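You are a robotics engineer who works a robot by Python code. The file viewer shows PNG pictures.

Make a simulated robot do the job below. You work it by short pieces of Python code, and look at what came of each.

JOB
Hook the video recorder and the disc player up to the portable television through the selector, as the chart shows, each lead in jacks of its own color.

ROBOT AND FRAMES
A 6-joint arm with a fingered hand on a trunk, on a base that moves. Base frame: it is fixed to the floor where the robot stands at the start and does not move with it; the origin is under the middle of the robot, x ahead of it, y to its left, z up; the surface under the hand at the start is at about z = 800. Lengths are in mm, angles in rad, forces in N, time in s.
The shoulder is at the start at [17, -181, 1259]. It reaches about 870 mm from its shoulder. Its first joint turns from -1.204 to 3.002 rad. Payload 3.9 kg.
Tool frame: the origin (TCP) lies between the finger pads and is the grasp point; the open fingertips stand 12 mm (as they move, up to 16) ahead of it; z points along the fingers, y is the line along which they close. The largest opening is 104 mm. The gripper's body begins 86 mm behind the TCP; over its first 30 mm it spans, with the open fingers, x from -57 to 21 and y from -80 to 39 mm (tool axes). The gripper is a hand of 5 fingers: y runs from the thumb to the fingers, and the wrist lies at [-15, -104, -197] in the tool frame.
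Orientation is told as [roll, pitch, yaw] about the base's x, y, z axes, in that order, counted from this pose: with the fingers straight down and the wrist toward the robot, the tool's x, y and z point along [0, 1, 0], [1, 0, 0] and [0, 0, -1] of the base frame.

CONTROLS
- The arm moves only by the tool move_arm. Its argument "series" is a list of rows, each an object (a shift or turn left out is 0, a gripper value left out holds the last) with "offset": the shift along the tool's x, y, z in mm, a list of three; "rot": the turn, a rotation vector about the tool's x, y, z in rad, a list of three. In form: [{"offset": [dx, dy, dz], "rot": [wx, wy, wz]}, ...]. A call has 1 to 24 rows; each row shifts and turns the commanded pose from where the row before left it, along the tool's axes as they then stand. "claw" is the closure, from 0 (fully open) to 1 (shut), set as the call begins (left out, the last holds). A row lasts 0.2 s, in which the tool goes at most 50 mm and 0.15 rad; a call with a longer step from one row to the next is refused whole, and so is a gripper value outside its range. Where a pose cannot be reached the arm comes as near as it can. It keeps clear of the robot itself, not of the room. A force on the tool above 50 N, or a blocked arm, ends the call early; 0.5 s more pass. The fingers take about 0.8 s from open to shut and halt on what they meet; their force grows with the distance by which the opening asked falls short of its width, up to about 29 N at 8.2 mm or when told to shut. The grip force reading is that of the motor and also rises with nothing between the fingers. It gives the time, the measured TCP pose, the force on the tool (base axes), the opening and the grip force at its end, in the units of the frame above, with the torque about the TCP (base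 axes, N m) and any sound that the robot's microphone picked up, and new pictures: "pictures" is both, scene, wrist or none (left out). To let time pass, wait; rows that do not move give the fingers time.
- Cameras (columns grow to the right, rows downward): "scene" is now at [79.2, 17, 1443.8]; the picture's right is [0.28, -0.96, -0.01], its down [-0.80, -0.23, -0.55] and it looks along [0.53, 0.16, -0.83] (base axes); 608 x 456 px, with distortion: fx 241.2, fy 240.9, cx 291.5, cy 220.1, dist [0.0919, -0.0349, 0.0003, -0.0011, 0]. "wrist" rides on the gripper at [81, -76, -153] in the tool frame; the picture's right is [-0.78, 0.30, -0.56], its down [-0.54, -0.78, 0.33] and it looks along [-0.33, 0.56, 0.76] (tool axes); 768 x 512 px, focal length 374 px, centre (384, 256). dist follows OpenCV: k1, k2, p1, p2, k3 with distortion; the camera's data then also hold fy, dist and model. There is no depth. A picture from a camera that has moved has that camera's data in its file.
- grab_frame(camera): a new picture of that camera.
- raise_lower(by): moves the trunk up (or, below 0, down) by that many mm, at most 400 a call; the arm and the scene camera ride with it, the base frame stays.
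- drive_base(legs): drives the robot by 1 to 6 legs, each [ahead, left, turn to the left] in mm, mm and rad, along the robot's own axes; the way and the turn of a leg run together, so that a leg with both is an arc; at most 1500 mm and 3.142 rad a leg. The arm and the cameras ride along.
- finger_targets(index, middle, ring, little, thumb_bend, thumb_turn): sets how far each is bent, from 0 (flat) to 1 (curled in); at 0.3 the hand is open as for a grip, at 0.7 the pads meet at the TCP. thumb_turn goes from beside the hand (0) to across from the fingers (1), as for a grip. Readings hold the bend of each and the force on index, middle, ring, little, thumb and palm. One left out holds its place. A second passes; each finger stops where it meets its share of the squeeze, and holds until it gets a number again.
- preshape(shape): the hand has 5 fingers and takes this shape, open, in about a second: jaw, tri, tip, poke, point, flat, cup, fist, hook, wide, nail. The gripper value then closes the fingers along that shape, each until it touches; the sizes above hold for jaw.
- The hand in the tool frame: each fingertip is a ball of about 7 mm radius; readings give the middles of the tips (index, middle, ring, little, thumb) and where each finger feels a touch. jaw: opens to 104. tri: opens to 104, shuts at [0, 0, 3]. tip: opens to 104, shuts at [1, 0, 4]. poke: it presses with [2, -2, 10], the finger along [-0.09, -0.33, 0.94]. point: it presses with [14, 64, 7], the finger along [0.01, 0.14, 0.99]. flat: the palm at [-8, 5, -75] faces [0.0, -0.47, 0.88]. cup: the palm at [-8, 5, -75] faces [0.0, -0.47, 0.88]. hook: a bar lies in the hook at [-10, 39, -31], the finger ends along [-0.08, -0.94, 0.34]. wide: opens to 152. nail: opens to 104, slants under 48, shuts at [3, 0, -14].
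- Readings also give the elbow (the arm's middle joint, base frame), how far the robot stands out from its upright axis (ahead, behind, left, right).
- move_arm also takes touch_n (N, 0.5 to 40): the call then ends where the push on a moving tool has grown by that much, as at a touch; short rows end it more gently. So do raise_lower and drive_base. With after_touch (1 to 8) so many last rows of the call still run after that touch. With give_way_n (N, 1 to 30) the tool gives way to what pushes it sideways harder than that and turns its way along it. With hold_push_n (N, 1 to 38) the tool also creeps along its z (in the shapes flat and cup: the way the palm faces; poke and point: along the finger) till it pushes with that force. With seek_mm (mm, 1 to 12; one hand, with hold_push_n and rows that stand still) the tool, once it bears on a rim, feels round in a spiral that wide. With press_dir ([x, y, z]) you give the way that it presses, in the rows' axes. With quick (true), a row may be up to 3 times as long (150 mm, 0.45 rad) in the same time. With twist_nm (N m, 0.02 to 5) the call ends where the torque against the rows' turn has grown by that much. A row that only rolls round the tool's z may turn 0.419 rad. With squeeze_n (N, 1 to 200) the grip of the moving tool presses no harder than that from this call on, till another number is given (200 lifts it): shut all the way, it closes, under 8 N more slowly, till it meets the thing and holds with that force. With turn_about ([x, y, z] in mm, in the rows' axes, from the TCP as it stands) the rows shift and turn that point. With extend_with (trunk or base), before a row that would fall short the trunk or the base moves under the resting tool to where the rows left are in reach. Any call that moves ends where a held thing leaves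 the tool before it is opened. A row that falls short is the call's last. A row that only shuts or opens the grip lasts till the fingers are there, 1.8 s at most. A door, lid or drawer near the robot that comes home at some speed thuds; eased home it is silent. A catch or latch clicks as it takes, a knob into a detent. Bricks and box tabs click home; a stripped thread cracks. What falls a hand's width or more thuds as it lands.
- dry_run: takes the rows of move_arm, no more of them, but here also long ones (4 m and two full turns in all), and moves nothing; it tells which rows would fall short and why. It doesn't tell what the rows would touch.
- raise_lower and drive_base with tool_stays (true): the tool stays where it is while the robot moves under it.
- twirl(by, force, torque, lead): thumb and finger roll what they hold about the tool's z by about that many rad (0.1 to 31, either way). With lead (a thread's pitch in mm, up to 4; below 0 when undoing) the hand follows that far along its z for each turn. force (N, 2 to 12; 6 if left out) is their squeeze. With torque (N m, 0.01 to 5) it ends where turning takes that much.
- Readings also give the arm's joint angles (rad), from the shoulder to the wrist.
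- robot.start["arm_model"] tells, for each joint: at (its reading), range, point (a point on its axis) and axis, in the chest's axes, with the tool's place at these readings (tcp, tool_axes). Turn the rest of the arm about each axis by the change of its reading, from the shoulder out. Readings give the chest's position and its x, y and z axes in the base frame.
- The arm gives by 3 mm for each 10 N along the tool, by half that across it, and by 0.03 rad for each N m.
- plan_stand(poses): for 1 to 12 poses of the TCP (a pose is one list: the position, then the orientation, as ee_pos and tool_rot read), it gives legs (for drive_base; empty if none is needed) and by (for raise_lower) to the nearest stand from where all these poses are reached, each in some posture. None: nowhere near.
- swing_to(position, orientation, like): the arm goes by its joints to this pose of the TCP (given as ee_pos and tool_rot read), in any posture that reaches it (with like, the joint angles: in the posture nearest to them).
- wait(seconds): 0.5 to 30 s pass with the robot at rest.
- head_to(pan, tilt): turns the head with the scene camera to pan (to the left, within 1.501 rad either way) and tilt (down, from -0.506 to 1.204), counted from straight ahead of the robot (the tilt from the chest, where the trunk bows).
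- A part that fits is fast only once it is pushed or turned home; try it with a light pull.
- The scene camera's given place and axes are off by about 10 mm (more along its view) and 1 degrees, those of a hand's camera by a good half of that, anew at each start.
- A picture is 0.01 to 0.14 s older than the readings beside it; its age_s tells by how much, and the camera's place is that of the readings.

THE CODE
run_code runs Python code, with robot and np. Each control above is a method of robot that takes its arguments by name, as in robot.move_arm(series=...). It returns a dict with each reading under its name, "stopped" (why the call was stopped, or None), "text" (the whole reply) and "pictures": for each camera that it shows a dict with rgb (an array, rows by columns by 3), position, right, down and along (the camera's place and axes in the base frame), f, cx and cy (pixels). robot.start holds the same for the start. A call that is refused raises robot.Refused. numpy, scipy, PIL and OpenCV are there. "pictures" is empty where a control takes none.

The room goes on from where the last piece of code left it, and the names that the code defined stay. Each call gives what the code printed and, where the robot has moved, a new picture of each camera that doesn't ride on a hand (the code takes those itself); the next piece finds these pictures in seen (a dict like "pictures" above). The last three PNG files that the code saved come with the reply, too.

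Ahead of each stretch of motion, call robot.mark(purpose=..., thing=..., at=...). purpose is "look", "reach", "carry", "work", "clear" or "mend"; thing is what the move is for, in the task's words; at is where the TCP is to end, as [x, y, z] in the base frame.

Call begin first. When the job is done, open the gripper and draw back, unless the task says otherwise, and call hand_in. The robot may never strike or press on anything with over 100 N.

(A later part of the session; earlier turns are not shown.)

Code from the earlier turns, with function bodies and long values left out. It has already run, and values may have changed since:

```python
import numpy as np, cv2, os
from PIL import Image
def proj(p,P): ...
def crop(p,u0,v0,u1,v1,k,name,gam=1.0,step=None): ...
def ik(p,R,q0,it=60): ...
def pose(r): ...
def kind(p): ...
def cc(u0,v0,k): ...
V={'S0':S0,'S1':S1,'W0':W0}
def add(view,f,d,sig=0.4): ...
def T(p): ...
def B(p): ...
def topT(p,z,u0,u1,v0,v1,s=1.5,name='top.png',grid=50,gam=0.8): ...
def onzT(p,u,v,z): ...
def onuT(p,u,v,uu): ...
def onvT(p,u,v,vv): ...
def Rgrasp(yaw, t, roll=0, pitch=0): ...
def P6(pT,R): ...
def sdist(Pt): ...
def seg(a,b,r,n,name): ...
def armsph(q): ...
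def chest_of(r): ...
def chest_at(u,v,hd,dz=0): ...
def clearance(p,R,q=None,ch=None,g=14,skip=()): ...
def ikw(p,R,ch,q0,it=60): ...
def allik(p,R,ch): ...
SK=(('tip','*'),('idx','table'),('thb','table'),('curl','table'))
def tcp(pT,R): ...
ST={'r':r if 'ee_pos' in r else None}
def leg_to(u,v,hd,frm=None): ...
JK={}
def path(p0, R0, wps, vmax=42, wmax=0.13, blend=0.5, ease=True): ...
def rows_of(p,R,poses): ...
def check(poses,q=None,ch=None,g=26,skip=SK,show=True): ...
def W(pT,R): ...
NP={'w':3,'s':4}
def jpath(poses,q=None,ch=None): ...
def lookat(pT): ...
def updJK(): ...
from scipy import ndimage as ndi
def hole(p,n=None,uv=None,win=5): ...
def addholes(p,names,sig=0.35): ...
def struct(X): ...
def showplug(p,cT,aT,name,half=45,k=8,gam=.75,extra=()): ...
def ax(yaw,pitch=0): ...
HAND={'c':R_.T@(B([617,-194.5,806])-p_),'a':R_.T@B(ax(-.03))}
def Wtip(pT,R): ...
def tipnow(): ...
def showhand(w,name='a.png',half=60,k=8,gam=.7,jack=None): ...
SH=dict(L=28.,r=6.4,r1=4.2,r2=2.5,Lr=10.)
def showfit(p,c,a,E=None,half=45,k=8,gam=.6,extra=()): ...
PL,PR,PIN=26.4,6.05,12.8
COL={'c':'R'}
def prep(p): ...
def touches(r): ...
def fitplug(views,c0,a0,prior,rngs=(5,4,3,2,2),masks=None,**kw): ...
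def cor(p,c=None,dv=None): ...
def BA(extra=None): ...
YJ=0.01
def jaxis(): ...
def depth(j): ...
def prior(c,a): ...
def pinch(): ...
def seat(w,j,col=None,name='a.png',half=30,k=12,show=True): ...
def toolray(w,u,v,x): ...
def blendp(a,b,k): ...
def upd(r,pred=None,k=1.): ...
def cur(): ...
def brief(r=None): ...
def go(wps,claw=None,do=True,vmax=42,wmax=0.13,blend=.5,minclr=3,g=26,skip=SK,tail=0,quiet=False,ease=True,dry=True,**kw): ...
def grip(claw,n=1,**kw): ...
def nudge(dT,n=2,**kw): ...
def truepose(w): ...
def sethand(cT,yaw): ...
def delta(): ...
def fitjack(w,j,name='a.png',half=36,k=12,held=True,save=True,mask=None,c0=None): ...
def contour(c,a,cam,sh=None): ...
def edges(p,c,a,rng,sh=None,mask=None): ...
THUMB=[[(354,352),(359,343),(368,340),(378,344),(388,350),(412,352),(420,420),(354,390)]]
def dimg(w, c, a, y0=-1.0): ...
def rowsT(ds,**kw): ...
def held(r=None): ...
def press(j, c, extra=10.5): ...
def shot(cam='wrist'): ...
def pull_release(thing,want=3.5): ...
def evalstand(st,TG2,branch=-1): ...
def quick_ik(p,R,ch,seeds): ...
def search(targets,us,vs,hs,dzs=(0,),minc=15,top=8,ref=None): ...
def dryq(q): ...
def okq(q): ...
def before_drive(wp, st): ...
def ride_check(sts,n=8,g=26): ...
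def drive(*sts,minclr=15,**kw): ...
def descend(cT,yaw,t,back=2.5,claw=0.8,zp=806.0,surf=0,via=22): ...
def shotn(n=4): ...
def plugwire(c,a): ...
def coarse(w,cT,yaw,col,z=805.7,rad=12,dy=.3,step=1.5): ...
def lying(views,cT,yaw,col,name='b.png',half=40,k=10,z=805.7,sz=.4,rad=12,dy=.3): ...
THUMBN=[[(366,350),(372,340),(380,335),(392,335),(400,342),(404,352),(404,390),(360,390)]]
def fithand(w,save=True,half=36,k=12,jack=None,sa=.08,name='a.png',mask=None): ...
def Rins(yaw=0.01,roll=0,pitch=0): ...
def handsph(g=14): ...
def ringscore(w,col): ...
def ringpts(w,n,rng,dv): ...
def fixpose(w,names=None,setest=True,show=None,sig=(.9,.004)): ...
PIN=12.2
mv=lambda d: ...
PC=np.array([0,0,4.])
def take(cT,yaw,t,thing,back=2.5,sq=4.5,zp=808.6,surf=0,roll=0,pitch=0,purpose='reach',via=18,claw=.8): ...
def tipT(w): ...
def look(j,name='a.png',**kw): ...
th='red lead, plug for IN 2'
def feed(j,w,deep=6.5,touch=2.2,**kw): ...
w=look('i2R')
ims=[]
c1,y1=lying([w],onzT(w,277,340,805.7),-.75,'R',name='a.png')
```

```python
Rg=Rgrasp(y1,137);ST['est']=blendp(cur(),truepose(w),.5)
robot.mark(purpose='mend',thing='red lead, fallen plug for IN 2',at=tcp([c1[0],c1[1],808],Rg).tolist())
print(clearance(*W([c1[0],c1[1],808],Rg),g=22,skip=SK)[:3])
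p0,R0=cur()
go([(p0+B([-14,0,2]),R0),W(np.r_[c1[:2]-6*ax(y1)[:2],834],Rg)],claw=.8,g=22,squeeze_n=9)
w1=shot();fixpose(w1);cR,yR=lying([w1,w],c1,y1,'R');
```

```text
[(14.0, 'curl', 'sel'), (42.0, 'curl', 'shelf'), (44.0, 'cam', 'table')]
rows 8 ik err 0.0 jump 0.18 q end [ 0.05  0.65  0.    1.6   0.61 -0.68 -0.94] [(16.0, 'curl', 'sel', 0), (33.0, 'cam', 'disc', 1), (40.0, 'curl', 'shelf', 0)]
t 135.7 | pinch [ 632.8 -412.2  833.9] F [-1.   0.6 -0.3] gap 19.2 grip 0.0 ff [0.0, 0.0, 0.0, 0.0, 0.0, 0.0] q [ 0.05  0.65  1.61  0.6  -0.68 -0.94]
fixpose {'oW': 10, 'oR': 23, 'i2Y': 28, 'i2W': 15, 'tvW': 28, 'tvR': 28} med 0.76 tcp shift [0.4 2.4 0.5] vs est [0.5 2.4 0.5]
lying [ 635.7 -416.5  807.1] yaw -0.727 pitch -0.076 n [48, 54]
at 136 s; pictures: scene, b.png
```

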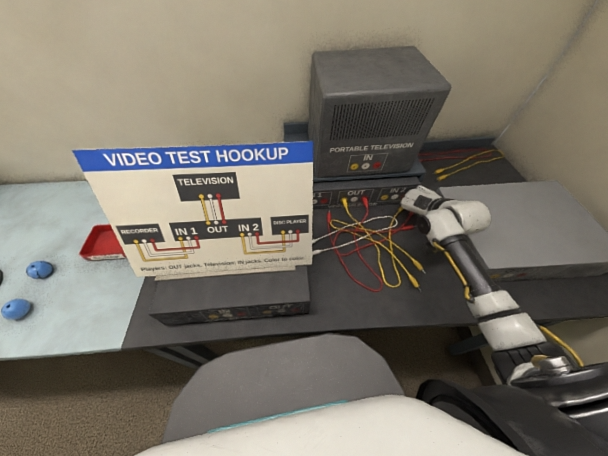

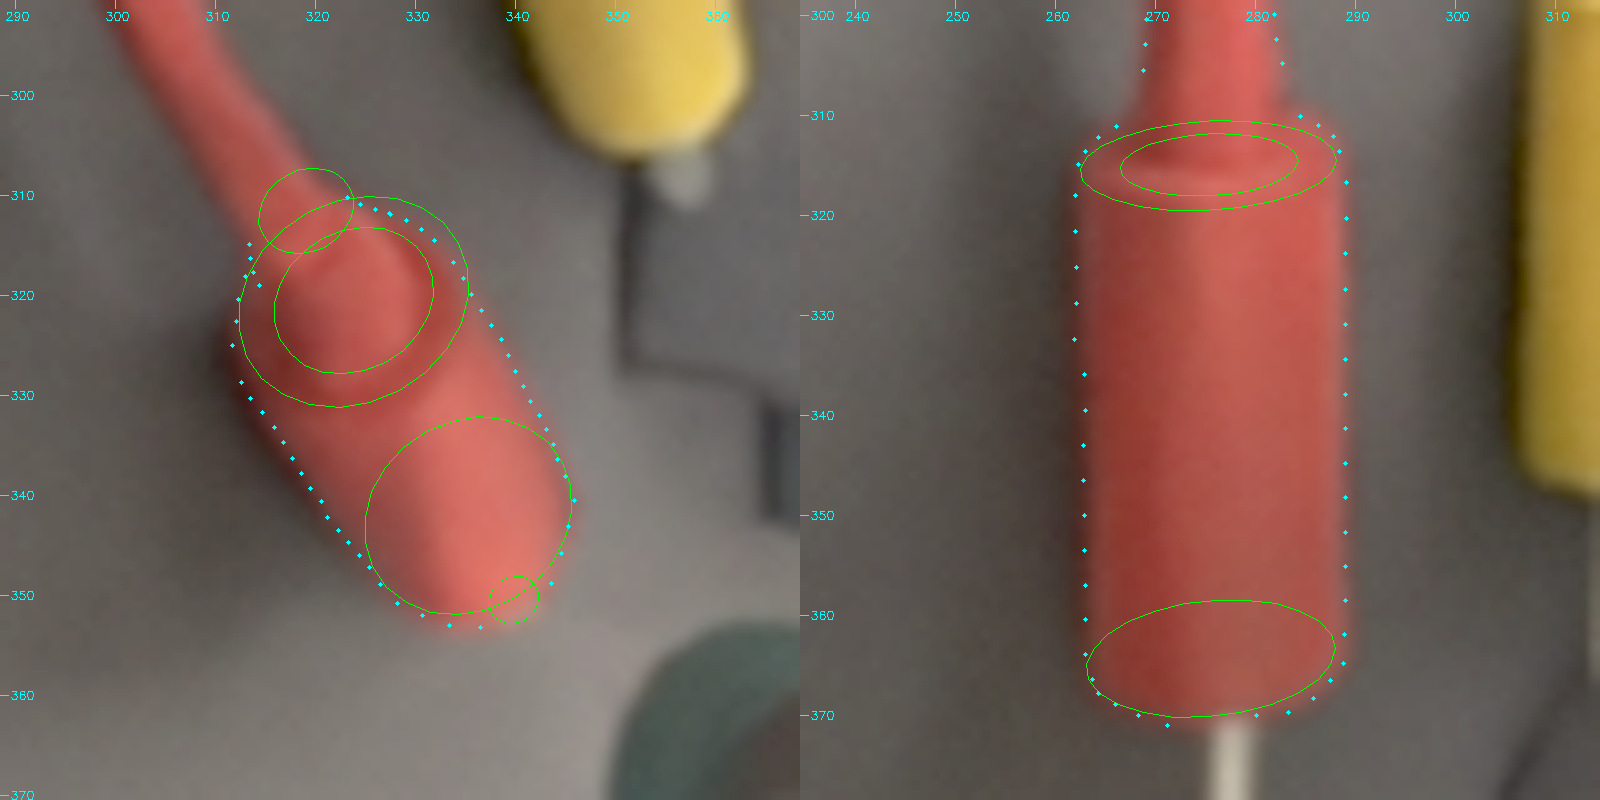

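```python
def take(cT,yaw,t,thing,back=2.5,sq=9,zp=807.2,surf=0,roll=0,pitch=0,purpose='reach',via=14,claw=.8):
    Rg=Rgrasp(yaw,t,roll);gp=np.array(cT)-back*ax(yaw);gp[2]=zp+surf
    robot.mark(purpose=purpose,thing=thing,at=tcp(gp,Rg).tolist())
    wps=([W(gp+[0,0,via],Rg)] if pinch()[2]>gp[2]+via+8 else [])+[W(gp,Rg)]
    r=go(wps,claw=claw,vmax=14,tail=1,minclr=0,quiet=True);ST['est']=wps[-1]
    f=T(r['force'])[2];dz=float(np.clip((f-3)/1.6,-2,2)) if abs(f-3)>1.3 else 0.
    r=rowsT([[0,0,dz],[0,0,0],[0,0,0]],claw=1.0,squeeze_n=sq)
    p,R=cur();c=R.T@(B(cT)-p);a=R.T@B(ax(yaw,pitch));HAND.update(c=c,a=a);n=np.array([a[2],0,-a[0]])*(1 if a[0]<0 else -1)
    HAND['c']=c+n*(3.5-delta()[0]);HAND['c'][1]=-.6;print('hand',HAND['c'].round(1),HAND['a'].round(2),delta())
    return r
take(cR,yR,137,th,pitch=-.03,purpose='mend')
if min(ST['r']['finger forces'][0],ST['r']['finger forces'][4])>1.5:
    Ri=Rgrasp(YJ,140,-10);tp=JK['i2R']-8*jaxis()
    robot.mark(purpose='carry',thing=th,at=Wtip(tp,Ri)[0].tolist())
    p0,R0=cur()
    go([(p0+[0,0,22],R0),Wtip(tp-10*jaxis(),Ri),Wtip(tp,Ri)],g=10,wmax=.148,dry=False)
    w=look('i2R')
    print('dimg',dimg(w,truepose(w)[0]+truepose(w)[1]@HAND['c'],truepose(w)[1]@HAND['a']))
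```

```text
t 136.4 | pinch [ 631.8 -417.2  809. ] F [-1.   0.2  2.5] gap 19.4 grip 0.0 ff [2.7, 0.0, 0.0, 0.0, 0.0, 0.1] q [ 0.07  0.62  1.53  0.64 -0.64 -1.03]
   >> touch: [[4.1, 18.7, 13.3], -, -, -, -]
t 137.6 | pinch [ 631.6 -416.2  809. ] F [1.1 1.5 4. ] gap 5.6 grip 9.1 ff [11.4, 0.0, 0.0, 0.0, 8.2, 0.0] q [ 0.07  0.62  1.53  0.64 -0.64 -1.03]
   >> touch: [[0.5, 7.6, 6.5], -, -, -, [0.4, -5.7, 2.6]]
hand [ 0.7 -0.6  8.3] [-0.71 -0.    0.7 ] (3.5, 2.5)
rows 8 ik err 0.0 jump 0.18 q end [ 0.32  0.77  0.    1.35  1.33 -1.17 -2.  ] [(18.0, 'curl', 'sel', 0), (19.0, 'cam', 'disc', 6), (46.0, 'curl', 'shelf', 0)]
t 139.9 | pinch [ 637.8 -394.3  846.5] F [0.1 0.3 0.4] gap 6.3 grip 4.0 ff [4.7, 0.1, 0.0, 0.1, 4.4, 0.1] q [ 0.3   0.78  1.39  1.31 -1.18 -1.97]
   >> touch: [[1.5, 5.6, 5.0], -, -, -, [1.2, -6.8, 3.4]]
fixpose {'i1Y': 28, 'i1W': 26, 'i1R': 28, 'oY': 10, 'oW': 7, 'oR': 6, 'tvY': 28, 'tvW': 28} med 0.53 tcp shift [-0.7  0.6 -0.6] vs est [-0.9  0.5 -0.7]
in hand c [-3.2 -0.1  8.7] a [-0.682  0.033  0.731] out,ahead (0.8, 5.6) | yaw,pitch deg [ 0.9 -7.6] tip shift [3.2 1.5 0.9] n 32 rear px [368.7 323.3] ('tip-jack', array([-8. ,  1.2, -0.9]))
dimg (0.4, 4.1)
at 140 s; pictures: scene, a.png
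```

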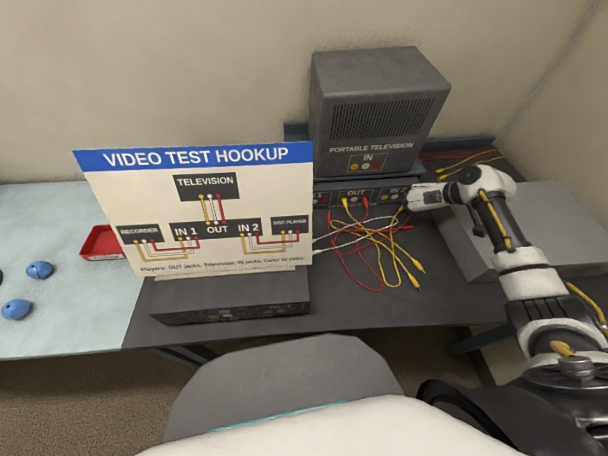

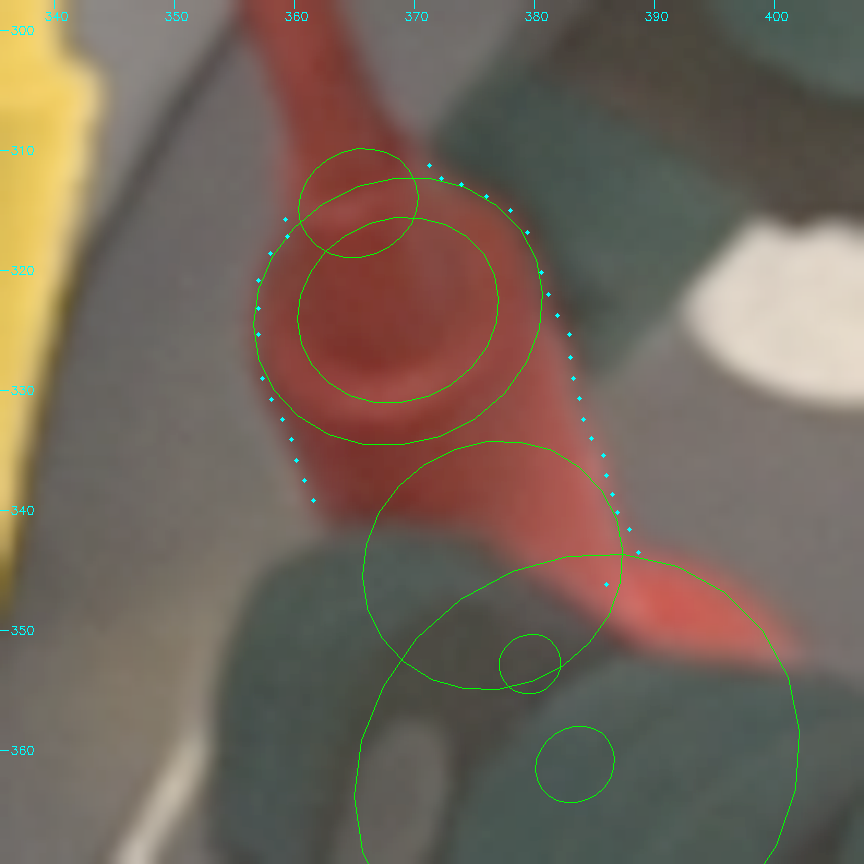

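```python
def feed(j,w,deep=6.5,touch=2.5,adj=(0,0,0),**kw):
    d=tipT(w)-JK[j]-np.array(adj,float);ja=jaxis();aT=T(truepose(w)[1]@HAND['a']);s=-d@ja
    a=(aT+ja)/np.linalg.norm(aT+ja);pre=min(2.5,s);m=-d-pre*a
    n=max(1,int(np.ceil(np.linalg.norm(m)/4)));k=int(np.ceil((pre+deep)/2.5))
    return rowsT([m/n]*n+[a*(pre+deep)/k]*k,touch_n=touch,**kw)
robot.mark(purpose='work',thing=th,at=Wtip(JK['i2R']+6*jaxis(),cur()[1])[0].tolist())
feed('i2R',w,adj=(0,0,.6))
w=look('i2R');crop(w,320,270,440,400,8,'b.png',.7);
```

```text
t 142.0 | pinch [ 648.4 -396.6  848.3] F [-1.5  1.  -0.5] gap 6.2 grip 5.1 ff [5.8, 0.0, 0.0, 0.0, 5.9, 0.1] q [ 0.35  0.76  1.35  1.29 -1.2  -1.98]
   >> touch: [[2.1, 5.5, 4.5], -, -, -, [1.7, -7.2, 4.0]]
   >> stopped in row 5: the force on the tool changed by as much as was asked; the commanded pose now lies on the row's line, as far along as the tool got
fixpose {'i1Y': 28, 'i1W': 28, 'i1R': 28, 'oY': 8, 'oW': 7, 'oR': 14, 'tvY': 28, 'tvW': 28, 'tvR': 7} med 0.74 tcp shift [-0.4  1.   0.2] vs est [-0.4  1.   0.2]
in hand c [ 0.8 -0.3  6.8] a [-0.703 -0.034  0.711] out,ahead (2.5, 1.4) | yaw,pitch deg [-2.7 -5.2] tip shift [-4.3 -1.9 -0. ] n 28 rear px [367.2 321.4] ('tip-jack', array([-1.2, -2.6,  1.7]))
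at 142 s; pictures: scene, a.png, b.png
```

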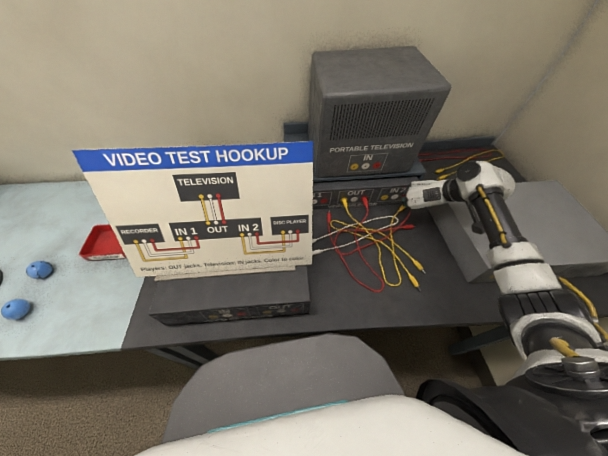

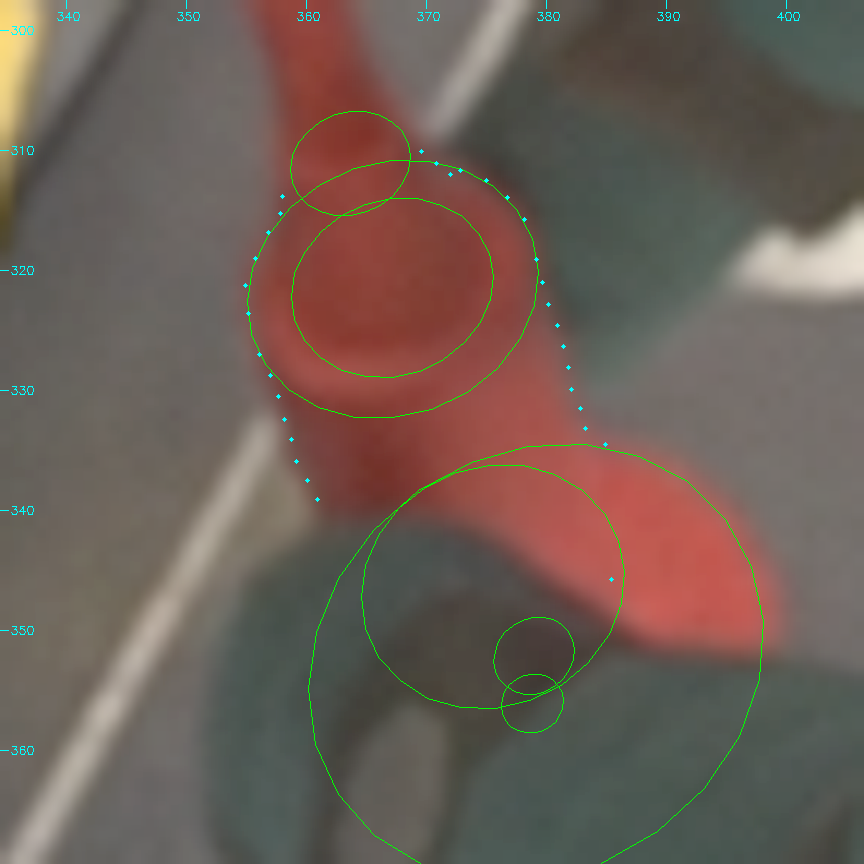

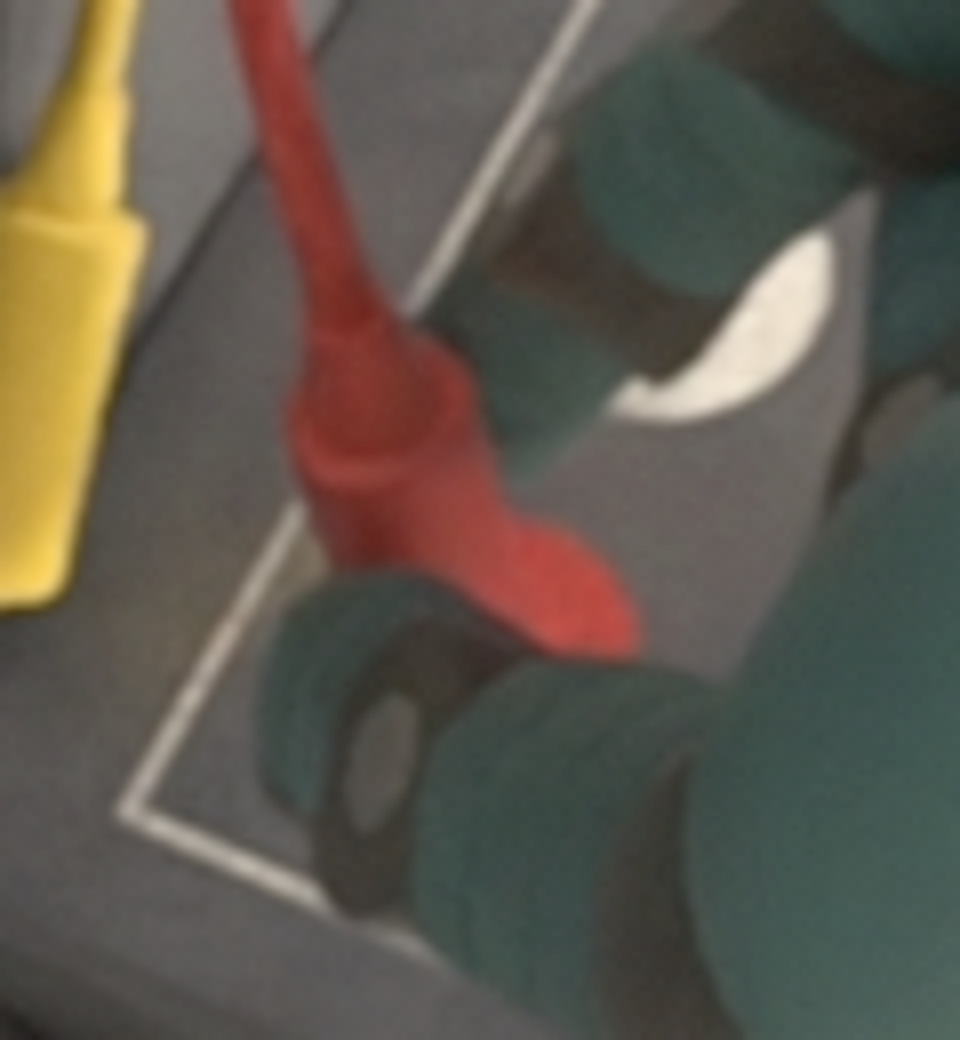

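```python
rowsT([[-1.8,0,0],[0,2.1,-1.2],[2.5,0,-.2],[2.5,0,-.2],[2.5,0,-.2],[1.5,0,0]],touch_n=3.2)
w=look('i2R',save=False);crop(w,320,270,440,400,8,'b.png',.7);
```

```text
t 144.6 | pinch [ 647.5 -393.8  847.3] F [-1.4  0.8  0.3] gap 6.8 grip 6.4 ff [7.0, 0.0, 0.0, 0.1, 7.1, 0.0] q [ 0.35  0.75  1.35  1.28 -1.2  -1.98]
   >> touch: [[1.0, 5.2, 4.5], -, -, -, [0.2, -6.7, 3.7]]
   >> stopped in row 5: the force on the tool changed by as much as was asked; the commanded pose now lies on the row's line, as far along as the tool got
fixpose {'i1Y': 28, 'i1W': 28, 'i1R': 28, 'oY': 8, 'oW': 10, 'oR': 12, 'tvY': 28, 'tvW': 28, 'tvR': 5} med 0.74 tcp shift [ 0.   0.8 -0.1] vs est [ 0.   0.8 -0.1]
in hand c [ 0.4 -0.6  6.4] a [-0.731 -0.01   0.682] out,ahead (2.0, 1.4) | yaw,pitch deg [-1.1 -3.3] tip shift [0.2 0.6 1.5] n 30 rear px [365.4 322.1] ('tip-jack', array([-1.6,  0.5,  1.7]))
at 145 s; pictures: scene, a.png, b.png
```

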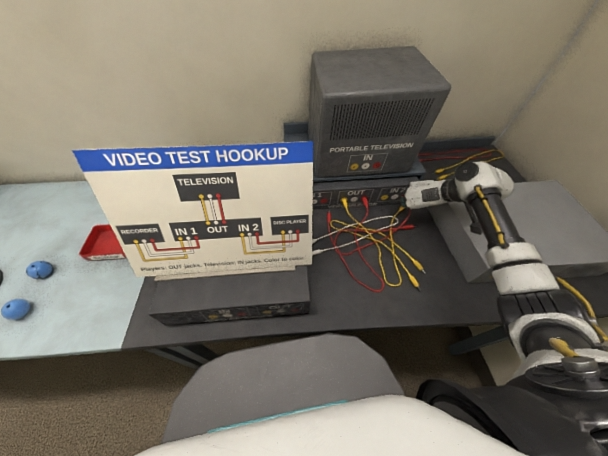

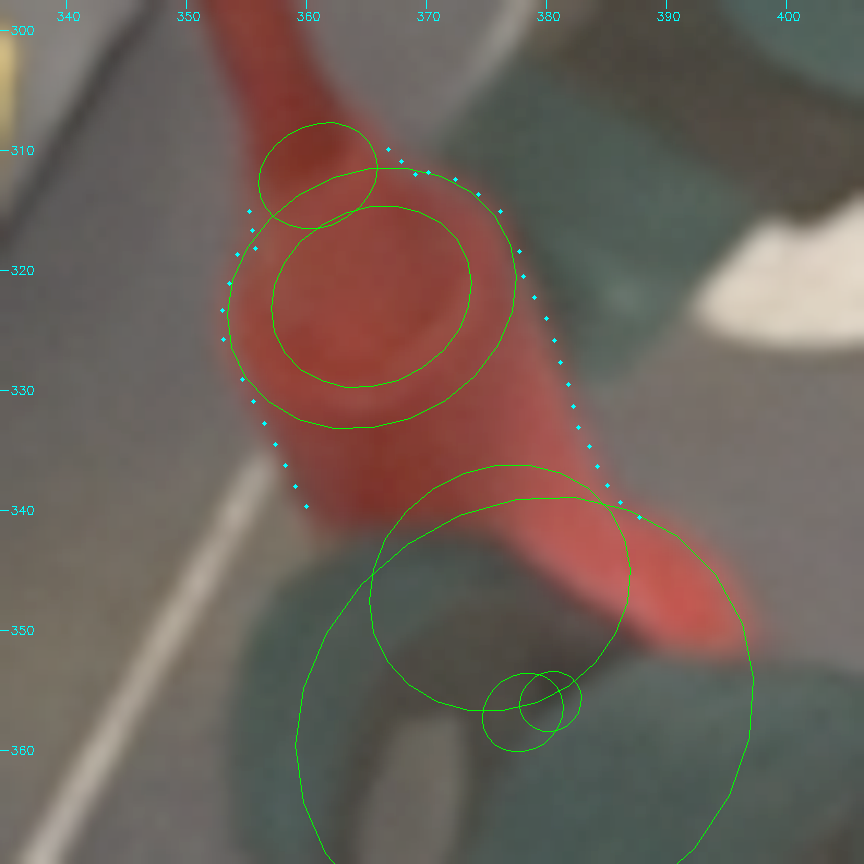

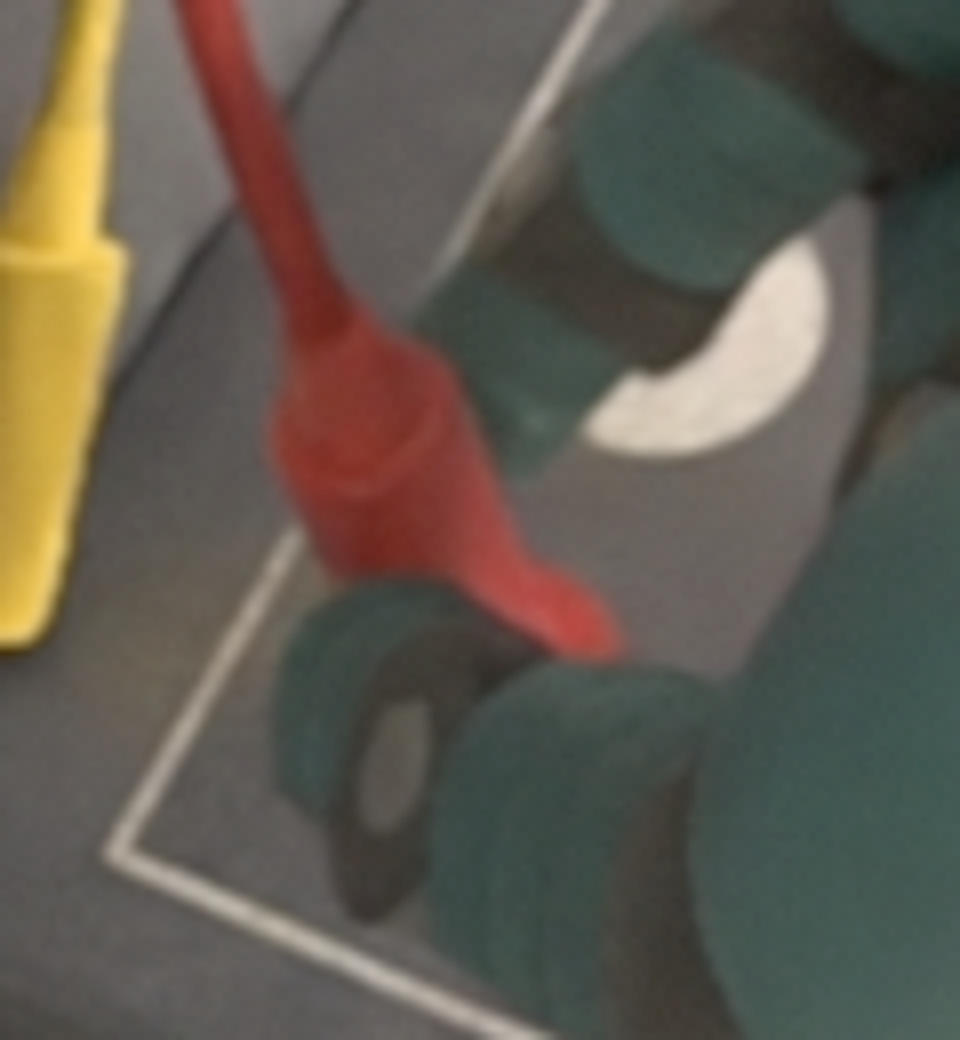

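```python
print(SH,PL,PIN,THUMB)
def enh(w,x0,y0,x1,y1,k):
    a=w['rgb'][y0:y1,x0:x1].astype(np.float32);g=a[...,0]*.5+a[...,1]*.5
    g=cv2.resize(g,None,fx=k,fy=k,interpolation=cv2.INTER_CUBIC);g=g-.7*cv2.GaussianBlur(g,(0,0),4*k)
    lo,hi=np.percentile(g,[3,90]);return np.clip((g-lo)/(hi-lo)*255,0,255).astype(np.uint8)
ws=[V['W%d'%(NP['w']-k)] for k in(3,2,1)]
Image.fromarray(np.hstack([enh(v,345,295,395,350,10) for v in ws])).save('a.png')
```

```text
{'L': 26.4, 'r': 6.05, 'r1': 3.8, 'r2': 2.4, 'Lr': 9.5} 26.4 12.2 [[(354, 352), (359, 343), (368, 340), (378, 344), (388, 350), (412, 352), (420, 420), (354, 390)]]
at 145 s; pictures: a.png
```

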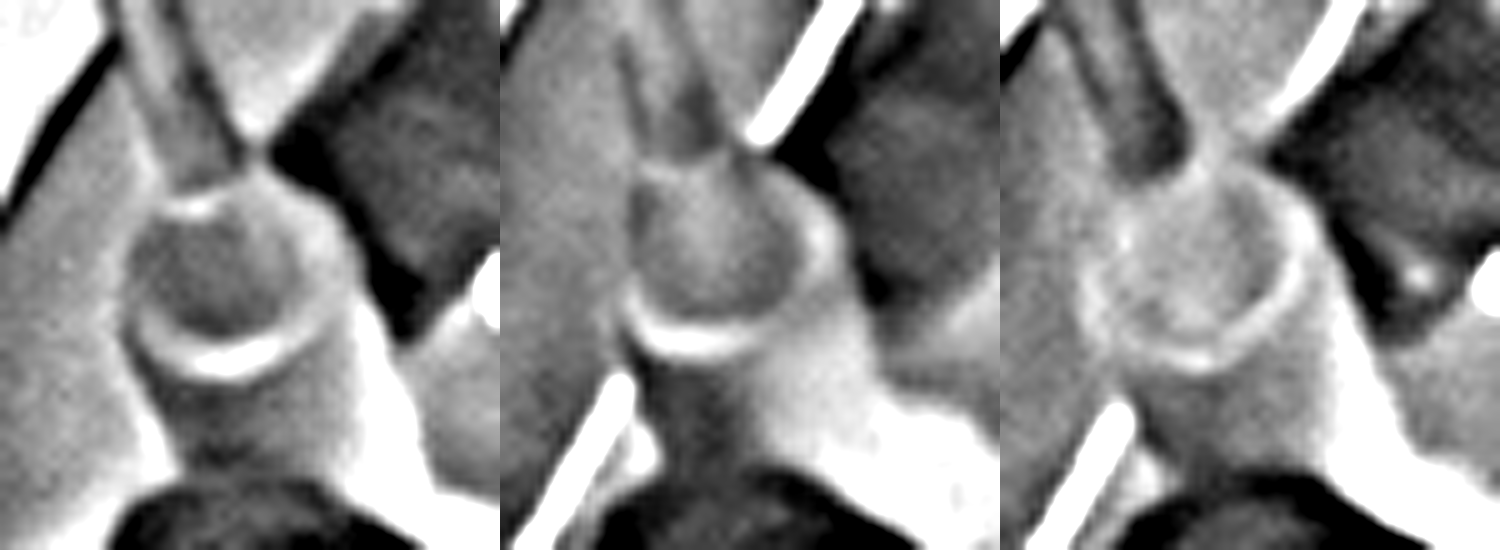

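```python
keep=dict(HAND);ims=[]
def drawm(v,c,a,x0=340,y0=295,x1=400,y1=360,k=8):
    g=cv2.cvtColor(enh(v,x0,y0,x1,y1,k),cv2.COLOR_GRAY2RGB);cp=cor(v);b1=np.cross(a,[0,0,1.]);b1/=np.linalg.norm(b1);b2=np.cross(a,b1);th_=np.linspace(0,2*np.pi,25)[:,None]
    for s_,r_ in[(-PL/2,6.05),(-PL/2,3.8),(-PL/2-SH['Lr'],1.8)]:
        uv=proj(cp,c+a*s_+r_*(np.cos(th_)*b1+np.sin(th_)*b2))
        for x,y in uv: cv2.circle(g,(int((x-x0+.5)*k),int((y-y0+.5)*k)),1,(255,0,0),-1)
    return g
for n in ['W13','W14','W16']:
    v=V[n];print(n,'dv' in v);fixpose(v,setest=False);COL.update(c='R',ring=True)
    p,R=truepose(v);c,a=fitjack(v,'oR',name=None,save=False,c0=p+R@PC);ims.append(drawm(v,c,a))
HAND.update(keep)
for v in ws:
    fithand(v,name=None);p,R=truepose(v);ims.append(drawm(v,p+R@HAND['c'],R@HAND['a']));HAND.update(keep)
Image.fromarray(np.vstack([np.hstack(ims[:3]),np.hstack(ims[3:])])).save('a.png')
```

```text
W13 True
fixpose {'i1Y': 28, 'i1W': 28, 'i1R': 28, 'oY': 4, 'i2Y': 19} med 0.74 tcp shift [-0.4  1.1  0.8] vs est [  6.  132.9  -7.3]
oR gap 6.4 yaw,pitch [2.1 4.9] centre [ 654.3 -261.   840.1] pinch [ 653.7 -259.8  839.9] out,ahead (-0.1, 0.6) y -1.3 n 28 rear px [368.6 323.7]
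W14 True
fixpose {'i1Y': 28, 'i1W': 28, 'i1R': 28, 'oY': 7, 'i2Y': 19} med 0.75 tcp shift [-1.3  1.6  0.6] vs est [  7.8 133.8  -5. ]
oR gap 3.4 yaw,pitch [1.8 1. ] centre [ 657.2 -260.8  841.3] pinch [ 655.1 -258.8  841.9] out,ahead (0.7, 2.0) y -2.1 n 29 rear px [365.6 322.1]
W16 True
fixpose {'i1Y': 28, 'i1W': 28, 'i1R': 28, 'oY': 8, 'i2Y': 19} med 0.75 tcp shift [-0.   0.9  0.6] vs est [ 12.3 133.6  -5. ]
oR gap 1.4 yaw,pitch [0. 1.] centre [ 659.1 -260.3  841.6] pinch [ 659.6 -259.   842. ] out,ahead (0.4, -0.5) y -1.3 n 26 rear px [367. 322.]
in hand c [-2.9 -0.2  8.3] a [-0.672  0.049  0.739] out,ahead (0.8, 5.1) | yaw,pitch deg [ 1.7 -8.6] tip shift [ 3.6  2.2 -0.3] n 33 rear px [368.7 323.2] 
in hand c [ 0.9 -0.5  6.3] a [-0.713 -0.046  0.7  ] out,ahead (2.3, 1.0) | yaw,pitch deg [-3.2 -4.3] tip shift [-0.4 -0.4  0.8] n 28 rear px [367.1 321.1] 
in hand c [ 0.4 -0.6  6.4] a [-0.731 -0.01   0.682] out,ahead (2.0, 1.4) | yaw,pitch deg [-1.1 -3.3] tip shift [0.2 0.6 1.5] n 30 rear px [365.4 322.1]
at 145 s; pictures: a.png
```

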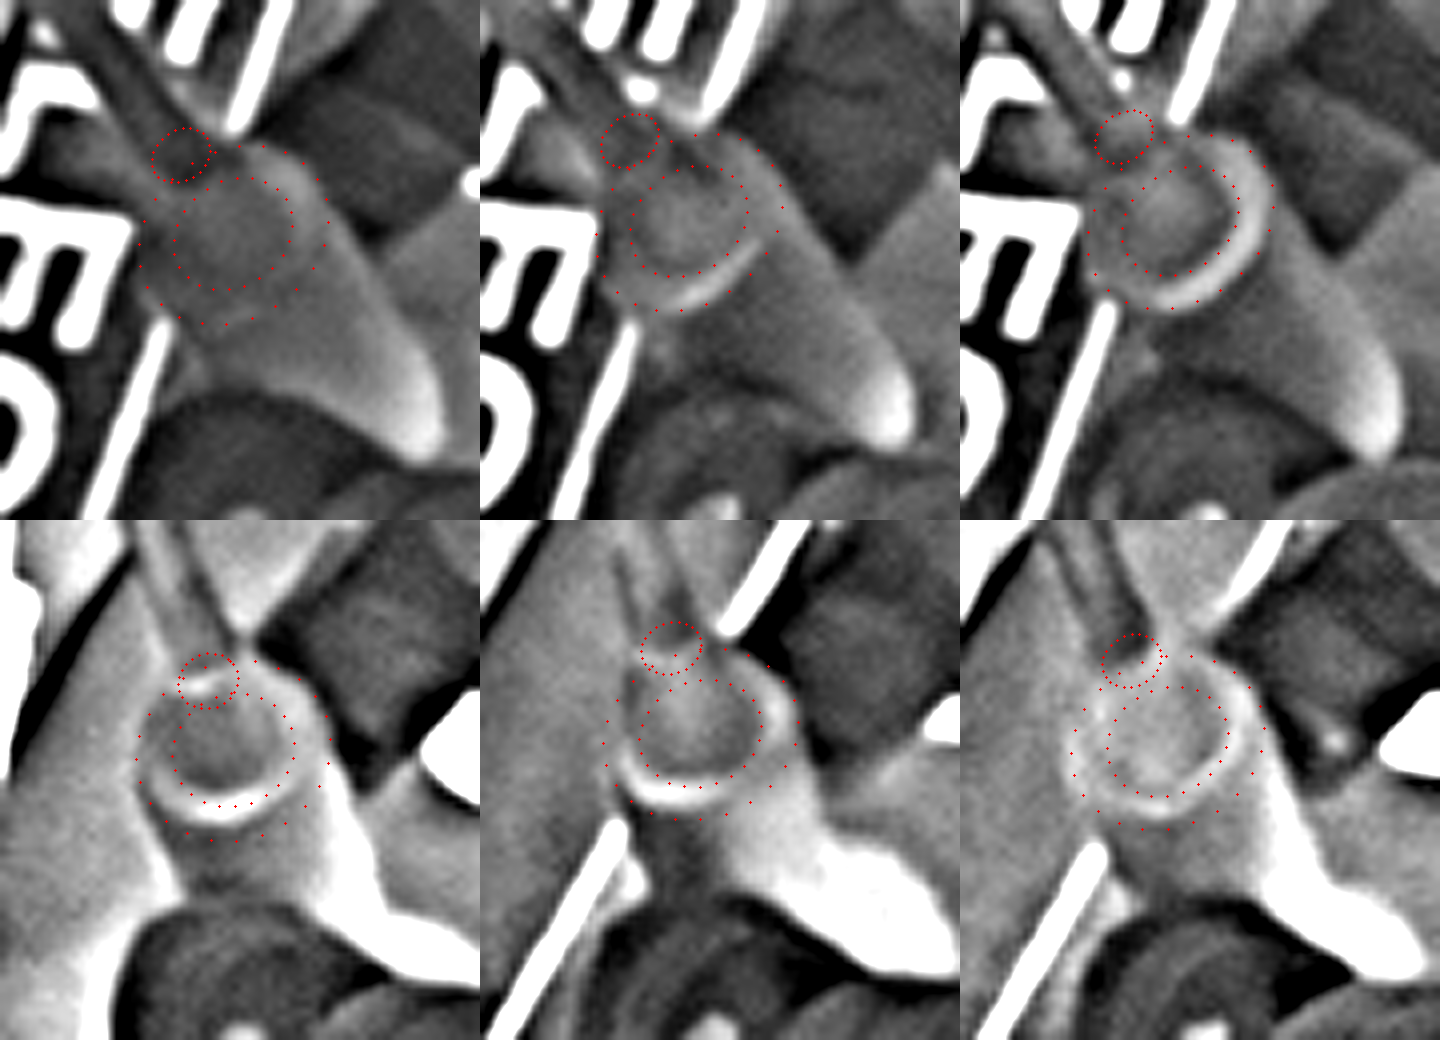

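```python
_contour0=contour
def contour(c,a,cam,sh=None):
    sh=sh or SH;L,r,r1,r2,Lr=sh['L'],sh['r'],sh['r1'],sh['r2'],sh['Lr']
    a=a/np.linalg.norm(a);d=cam-c;da=d@a;n=d-da*a;D=np.linalg.norm(n);n/=D;b=np.cross(a,n);P_=[];Q=[];K=[]
    for sg in(-1,1):
        o=n*(r/D)+sg*b*np.sqrt(1-(r/D)**2)
        for s in np.linspace(-L/2+1,L/2-1,14): P_.append(c+a*s+o*r);Q.append(a);K.append(0)
        for k in np.linspace(.55,.95,4): P_.append(c+a*(-L/2-Lr*k)+sg*b*(r1+(r2-r1)*k));Q.append(-a*Lr+sg*b*(r2-r1));K.append(1)
    near=1 if da>0 else -1
    for th in np.radians([-80,-65,-50,-35,-20,20,35,50,65,80]):
        P_.append(c-near*a*L/2+r*(np.cos(th)*n+np.sin(th)*b));Q.append(-np.sin(th)*n+np.cos(th)*b);K.append(2)
    for th in np.radians([100,112,124,136,-100,-112,-124,-136]):
        P_.append(c+near*a*L/2+r*(np.cos(th)*n+np.sin(th)*b));Q.append(-np.sin(th)*n+np.cos(th)*b);K.append(3)
    for th in np.radians(np.linspace(-50,50,9)):
        P_.append(c+near*a*L/2+r*(np.cos(th)*n+np.sin(th)*b));Q.append(-np.sin(th)*n+np.cos(th)*b);K.append(4)
    contour.K=np.array(K);contour.view=D/np.linalg.norm(d);contour.near=near
    return np.array(P_),np.array(Q)
def edges(p,c,a,rng,sh=None,mask=None):
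    cp=cor(p);X,Q=contour(c,a,cp['position'],sh);K=contour.K;uv=proj(cp,X);t=proj(cp,X+Q*.01)-uv;t/=np.linalg.norm(t,axis=1)[:,None];nn=np.c_[t[:,1],-t[:,0]]
    ua=proj(cp,c+np.outer((X-c)@a,a));nn*=np.sign(((uv-ua)*nn).sum(1))[:,None]
    s=np.arange(-rng-1,rng+1.01,.25)
    def grad(lab):
        prof=0
        for o in(-1,0,1):
            pts=uv[:,None]+t[:,None]*o*.7+nn[:,None]*s[None,:,None]
            prof=prof+ndi.map_coordinates(lab,[pts[...,1],pts[...,0]],order=1,mode='nearest')/3
        return prof[:,:-8]-prof[:,8:]
    G=grad(prep(p))
    if 'lum' not in p: p['lum']=np.sqrt(ndi.gaussian_filter(p['rgb'].astype(np.float32)@np.array([.45,.4,.15],np.float32),.5)+4)
    GL=grad(p['lum'])
    if COL.get('ring'): G=np.where((K==2)[:,None],np.maximum(G,2.5*np.abs(GL)),G)
    G=np.where((K==4)[:,None],5*GL*(contour.near<0 and contour.view<.8),G)
    s=s[4:-4];Gw=G*np.exp(-(s/rng)**2*.7)
    j=Gw.argmax(1);j=np.array([ (lambda lo,hi:lo+G[i,lo:hi].argmax())(max(0,j[i]-3),j[i]+4) for i in range(len(j))])
    wt=np.clip((G[np.arange(len(j)),j]-.4)/1.2,0,1)*(j>0)*(j<len(s)-1)
    if contour.view<.75: wt=wt*np.where(K==1,.25,1)
    wt*=(uv[:,0]>2)&(uv[:,0]<p['rgb'].shape[1]-3)&(uv[:,1]>2)&(uv[:,1]<p['rgb'].shape[0]-3)
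    e=uv+nn*s[j][:,None]
    if mask is not None:
        for poly in mask:
            for Z in(uv,e): wt*=np.array([cv2.pointPolygonTest(np.array(poly,np.float32),(float(x),float(y)),True)<-1.5 for x,y in Z])
    if COL.get('nofront'): wt*=K!=2
    return e,nn,wt
def fithand(w,save=True,half=36,k=12,jack=None,sa=.12,name='a.png',mask=None,sl=1.3,contact=False):
    p,R=truepose(w);ft=np.array(w['r']['fingertips']);c0=p+R@HAND['c'];a0=R@HAND['a'];nail=w['r']['shape']=='nail'
    ym=.5*((ft[0,1]-(5.8 if nail else 4.3))+(ft[4,1]+5.9))/2+.5*-.7;ah0=delta()[1];de0=delta()[0]
    def prior(c,a):
        ct=R.T@(c-p);at=R.T@a;m=ct+at*((PC-ct)@at);n=np.array([at[2],0,-at[0]])*(1 if at[0]<0 else -1)
        o=np.r_[(m[1]-ym)/.5,((ct-PC)@at-ah0)/sl,((ct-PC)@n-de0)/2.5,(a-a0)/sa]
        return np.r_[o,((T(c+a*(PL/2+PIN))-JK[jack])@jaxis()+.3)/.7] if contact else o
    c,a,_,E=fitplug([w],c0,a0,prior,masks=[(THUMBN if nail else THUMB) if mask is None else mask])
    tip=c+a*(PL/2+PIN);old=c0+a0*(PL/2+PIN);aT=T(a);keep=dict(HAND)
    HAND['c'],HAND['a']=R.T@(c-p),R.T@a;wt=E[0][2];K=contour.K
    print('in hand c',HAND['c'].round(1),'a',HAND['a'].round(3),'out,ahead',delta(),'| yaw,pitch',np.degrees([np.arctan2(aT[1],aT[0]),np.arcsin(aT[2])]).round(1),'n',[round(wt[K==i].sum()) for i in range(5)], ('tip-jack',(T(tip)-JK[jack]).round(1)) if jack else '')
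    if not save: HAND.update(keep)
    ex=[]
    if jack is not None:
        th=np.linspace(0,2*np.pi,25)[:,None]
        ex=[B(JK[jack]+rr*(np.cos(th)*[0,1,0]+np.sin(th)*[0,0,1])) for rr in(2,11.3)]
    im=showfit(w,c,a,E[0],half,k,extra=ex)
    if name: Image.fromarray(im).save(name)
    return im
ims=[]
for nf in (False,True):
  COL['nofront']=nf
  for i,v in enumerate(ws):
    HAND.update(keep);im=fithand(v,name=None,jack='i2R',contact=i>0,k=7);ims.append(im)
HAND.update(keep)
Image.fromarray(np.vstack([np.hstack(ims[:3]),np.hstack(ims[3:])])).save('a.png')
COL['nofront']=False
for n in ['W13','W14','W16']:
    v=V[n];p,R=truepose(v);c,a=fitjack(v,'oR',name=None,c0=p+R@PC);fithand(v,name=None,jack='oR',sl=2);print('   lateral miss at the face',(lambda tp,aT:(tp-aT*((tp-JK['oR'])@jaxis())/(aT@jaxis())-JK['oR']).round(1))(tipT(v),T(R@HAND['a'])))
HAND.update(keep)
```

```text
in hand c [-2.9 -1.1  7.2] a [-0.73  -0.053  0.681] out,ahead (0.4, 4.4) | yaw,pitch [-3.3 -2.8] n [21, 2, 1, 8, 7] ('tip-jack', array([-9. , -1.4,  2.2]))
in hand c [ 0.  -0.7  7.1] a [-0.75  -0.132  0.648] out,ahead (2.3, 2.1) | yaw,pitch [-7.5  0.2] n [16, 2, 0, 8, 5] ('tip-jack', array([-0.5, -5.1,  4.4]))
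in hand c [-0.6 -0.8  7. ] a [-0.79  -0.108  0.604] out,ahead (2.0, 2.4) | yaw,pitch [-5.6  3.2] n [18, 2, 0, 8, 8] ('tip-jack', array([-0.6, -1.7,  4.9]))
in hand c [-2.7 -1.   7.2] a [-0.726 -0.043  0.687] out,ahead (0.4, 4.2) | yaw,pitch [-2.7 -3.3] n [21, 2, 0, 8, 7] ('tip-jack', array([-9.2, -1.1,  2. ]))
in hand c [ 0.  -0.7  7.1] a [-0.75  -0.132  0.648] out,ahead (2.3, 2.1) | yaw,pitch [-7.5  0.2] n [16, 2, 0, 8, 5] ('tip-jack', array([-0.5, -5.1,  4.4]))
in hand c [-0.6 -0.8  7. ] a [-0.79  -0.108  0.604] out,ahead (2.0, 2.4) | yaw,pitch [-5.6  3.2] n [18, 2, 0, 8, 8] ('tip-jack', array([-0.6, -1.7,  4.9]))
oR gap 6.4 yaw,pitch [2.2 4.6] centre [ 654.3 -261.1  840.1] pinch [ 653.7 -259.8  839.9] out,ahead (-0.1, 0.5) y -1.3 n 30 rear px [368.8 323.8]
in hand c [-0.8 -0.8  5.2] a [-0.787  0.038  0.616] out,ahead (0.4, 1.3) | yaw,pitch [2.9 4.1] n [16, 1, 3, 8, 2] ('tip-jack', array([ 5.8,  1.1, -0.5]))
   lateral miss at the face [-0.   0.8 -0.9]
oR gap 3.3 yaw,pitch [1.5 1.6] centre [ 657.3 -260.7  841.2] pinch [ 655.1 -258.8  841.9] out,ahead (0.8, 2.1) y -1.9 n 36 rear px [365.3 321.8]
in hand c [-2.1 -1.1  7.7] a [-0.826  0.013  0.563] out,ahead (1.8, 3.8) | yaw,pitch [1.6 1.3] n [17, 2, 4, 8, 7] ('tip-jack', array([ 9.7,  1.2, -1.2]))
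   lateral miss at the face [-0.   1.  -1.4]
oR gap 1.4 yaw,pitch [-0.1  1.6] centre [ 659.1 -260.2  841.6] pinch [ 659.6 -259.   842. ] out,ahead (0.4, -0.5) y -1.2 n 36 rear px [366.8 321.9]
in hand c [ 0.6 -0.9  4.3] a [-0.825  0.001  0.565] out,ahead (0.6, -0.3) | yaw,pitch [0.7 1.4] n [14, 2, 3, 8, 9] ('tip-jack', array([10.2,  0.7,  0.1]))
   lateral miss at the face [-0.   0.6 -0.2]
at 145 s; pictures: a.png
```

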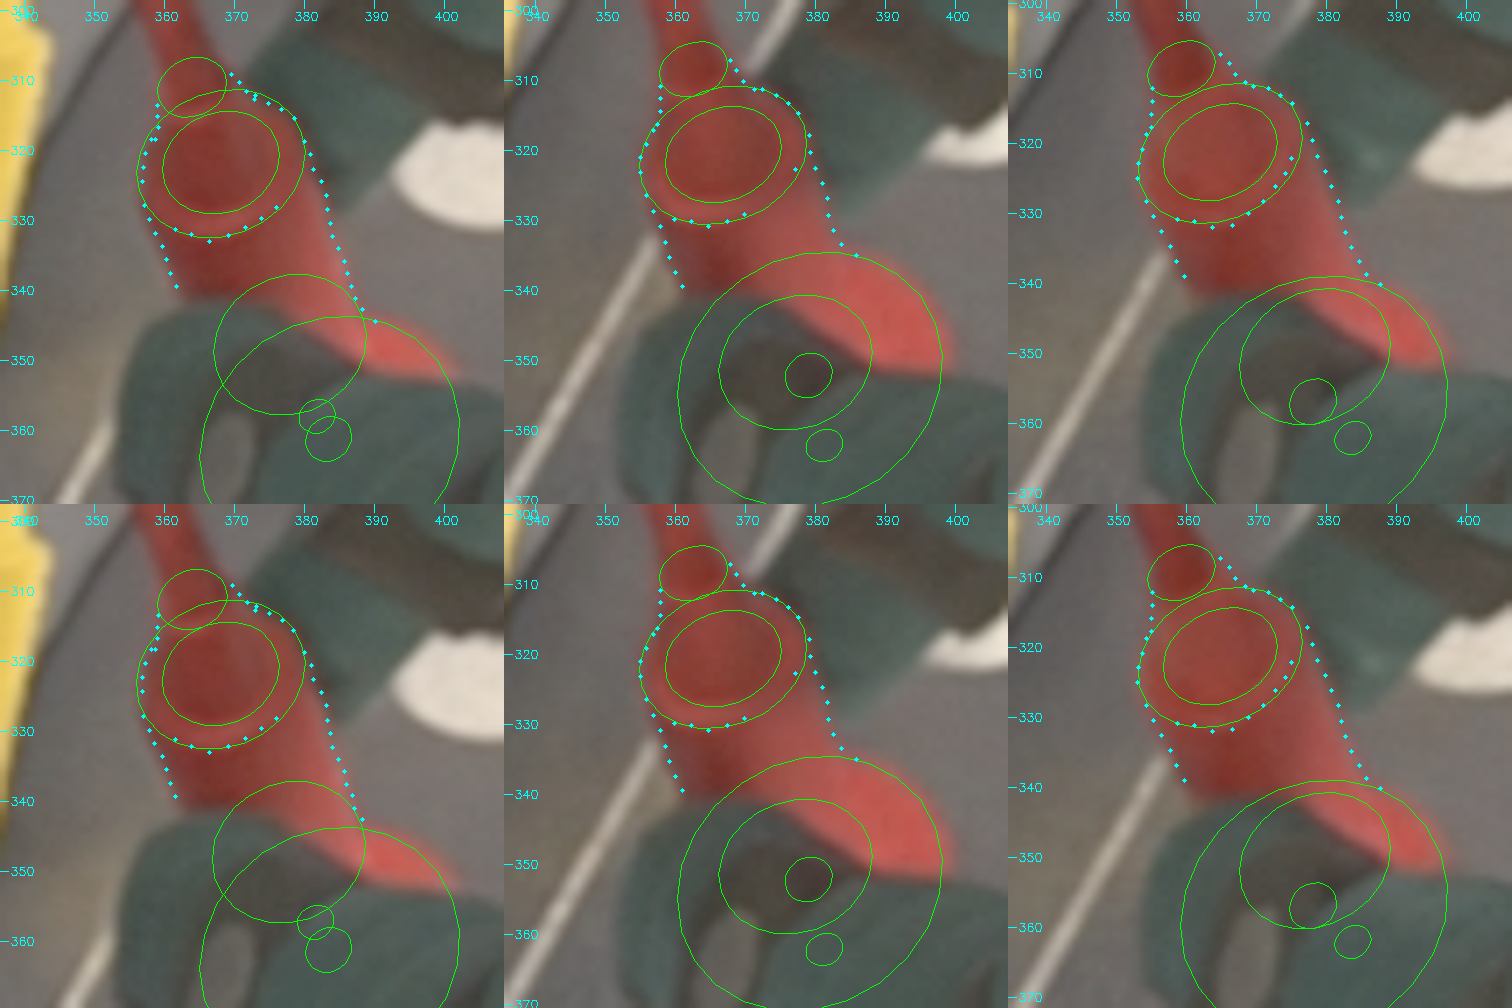

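```python
fithand(ws[2],name=None,jack='i2R',contact=True)
rowsT([[-2,0,-.5],[0,1.6,-3.4],[2.5,0,0],[2.5,0,0],[2.5,0,0],[2,0,0]],touch_n=3.2)
w=look('i2R',save=False);crop(w,320,270,440,400,8,'b.png',.7);
```

```text
in hand c [-0.6 -0.8  7. ] a [-0.79  -0.108  0.604] out,ahead (2.0, 2.4) | yaw,pitch [-5.6  3.2] n [18, 2, 0, 8, 8] ('tip-jack', array([-0.6, -1.7,  4.9]))
t 146.6 | pinch [ 652.1 -392.1  842.9] F [-1.2  1.2  0.2] gap 5.0 grip 6.3 ff [6.1, 0.0, 0.1, 0.0, 5.4, 0.0] q [ 0.37  0.73  1.32  1.27 -1.2  -2.  ]
   >> touch: [[1.0, 5.1, 4.7], -, -, -, [1.8, -7.0, 3.6]]
   >> stopped in row 6: the force on the tool changed by as much as was asked; the commanded pose now lies on the row's line, as far along as the tool got
fixpose {'i1Y': 28, 'i1W': 28, 'i1R': 28, 'oY': 11, 'oW': 9, 'oR': 11, 'tvY': 28, 'tvW': 28, 'tvR': 10} med 0.52 tcp shift [-0.1  1.   0.4] vs est [-0.1  1.   0.4]
in hand c [ 0.6 -0.8  9. ] a [-0.829 -0.071  0.555] out,ahead (4.5, 2.3) | yaw,pitch [-2.7  6.5] n [20, 2, 2, 8, 6] ('tip-jack', array([4.2, 1.2, 0.1]))
at 147 s; pictures: scene, a.png, b.png
```

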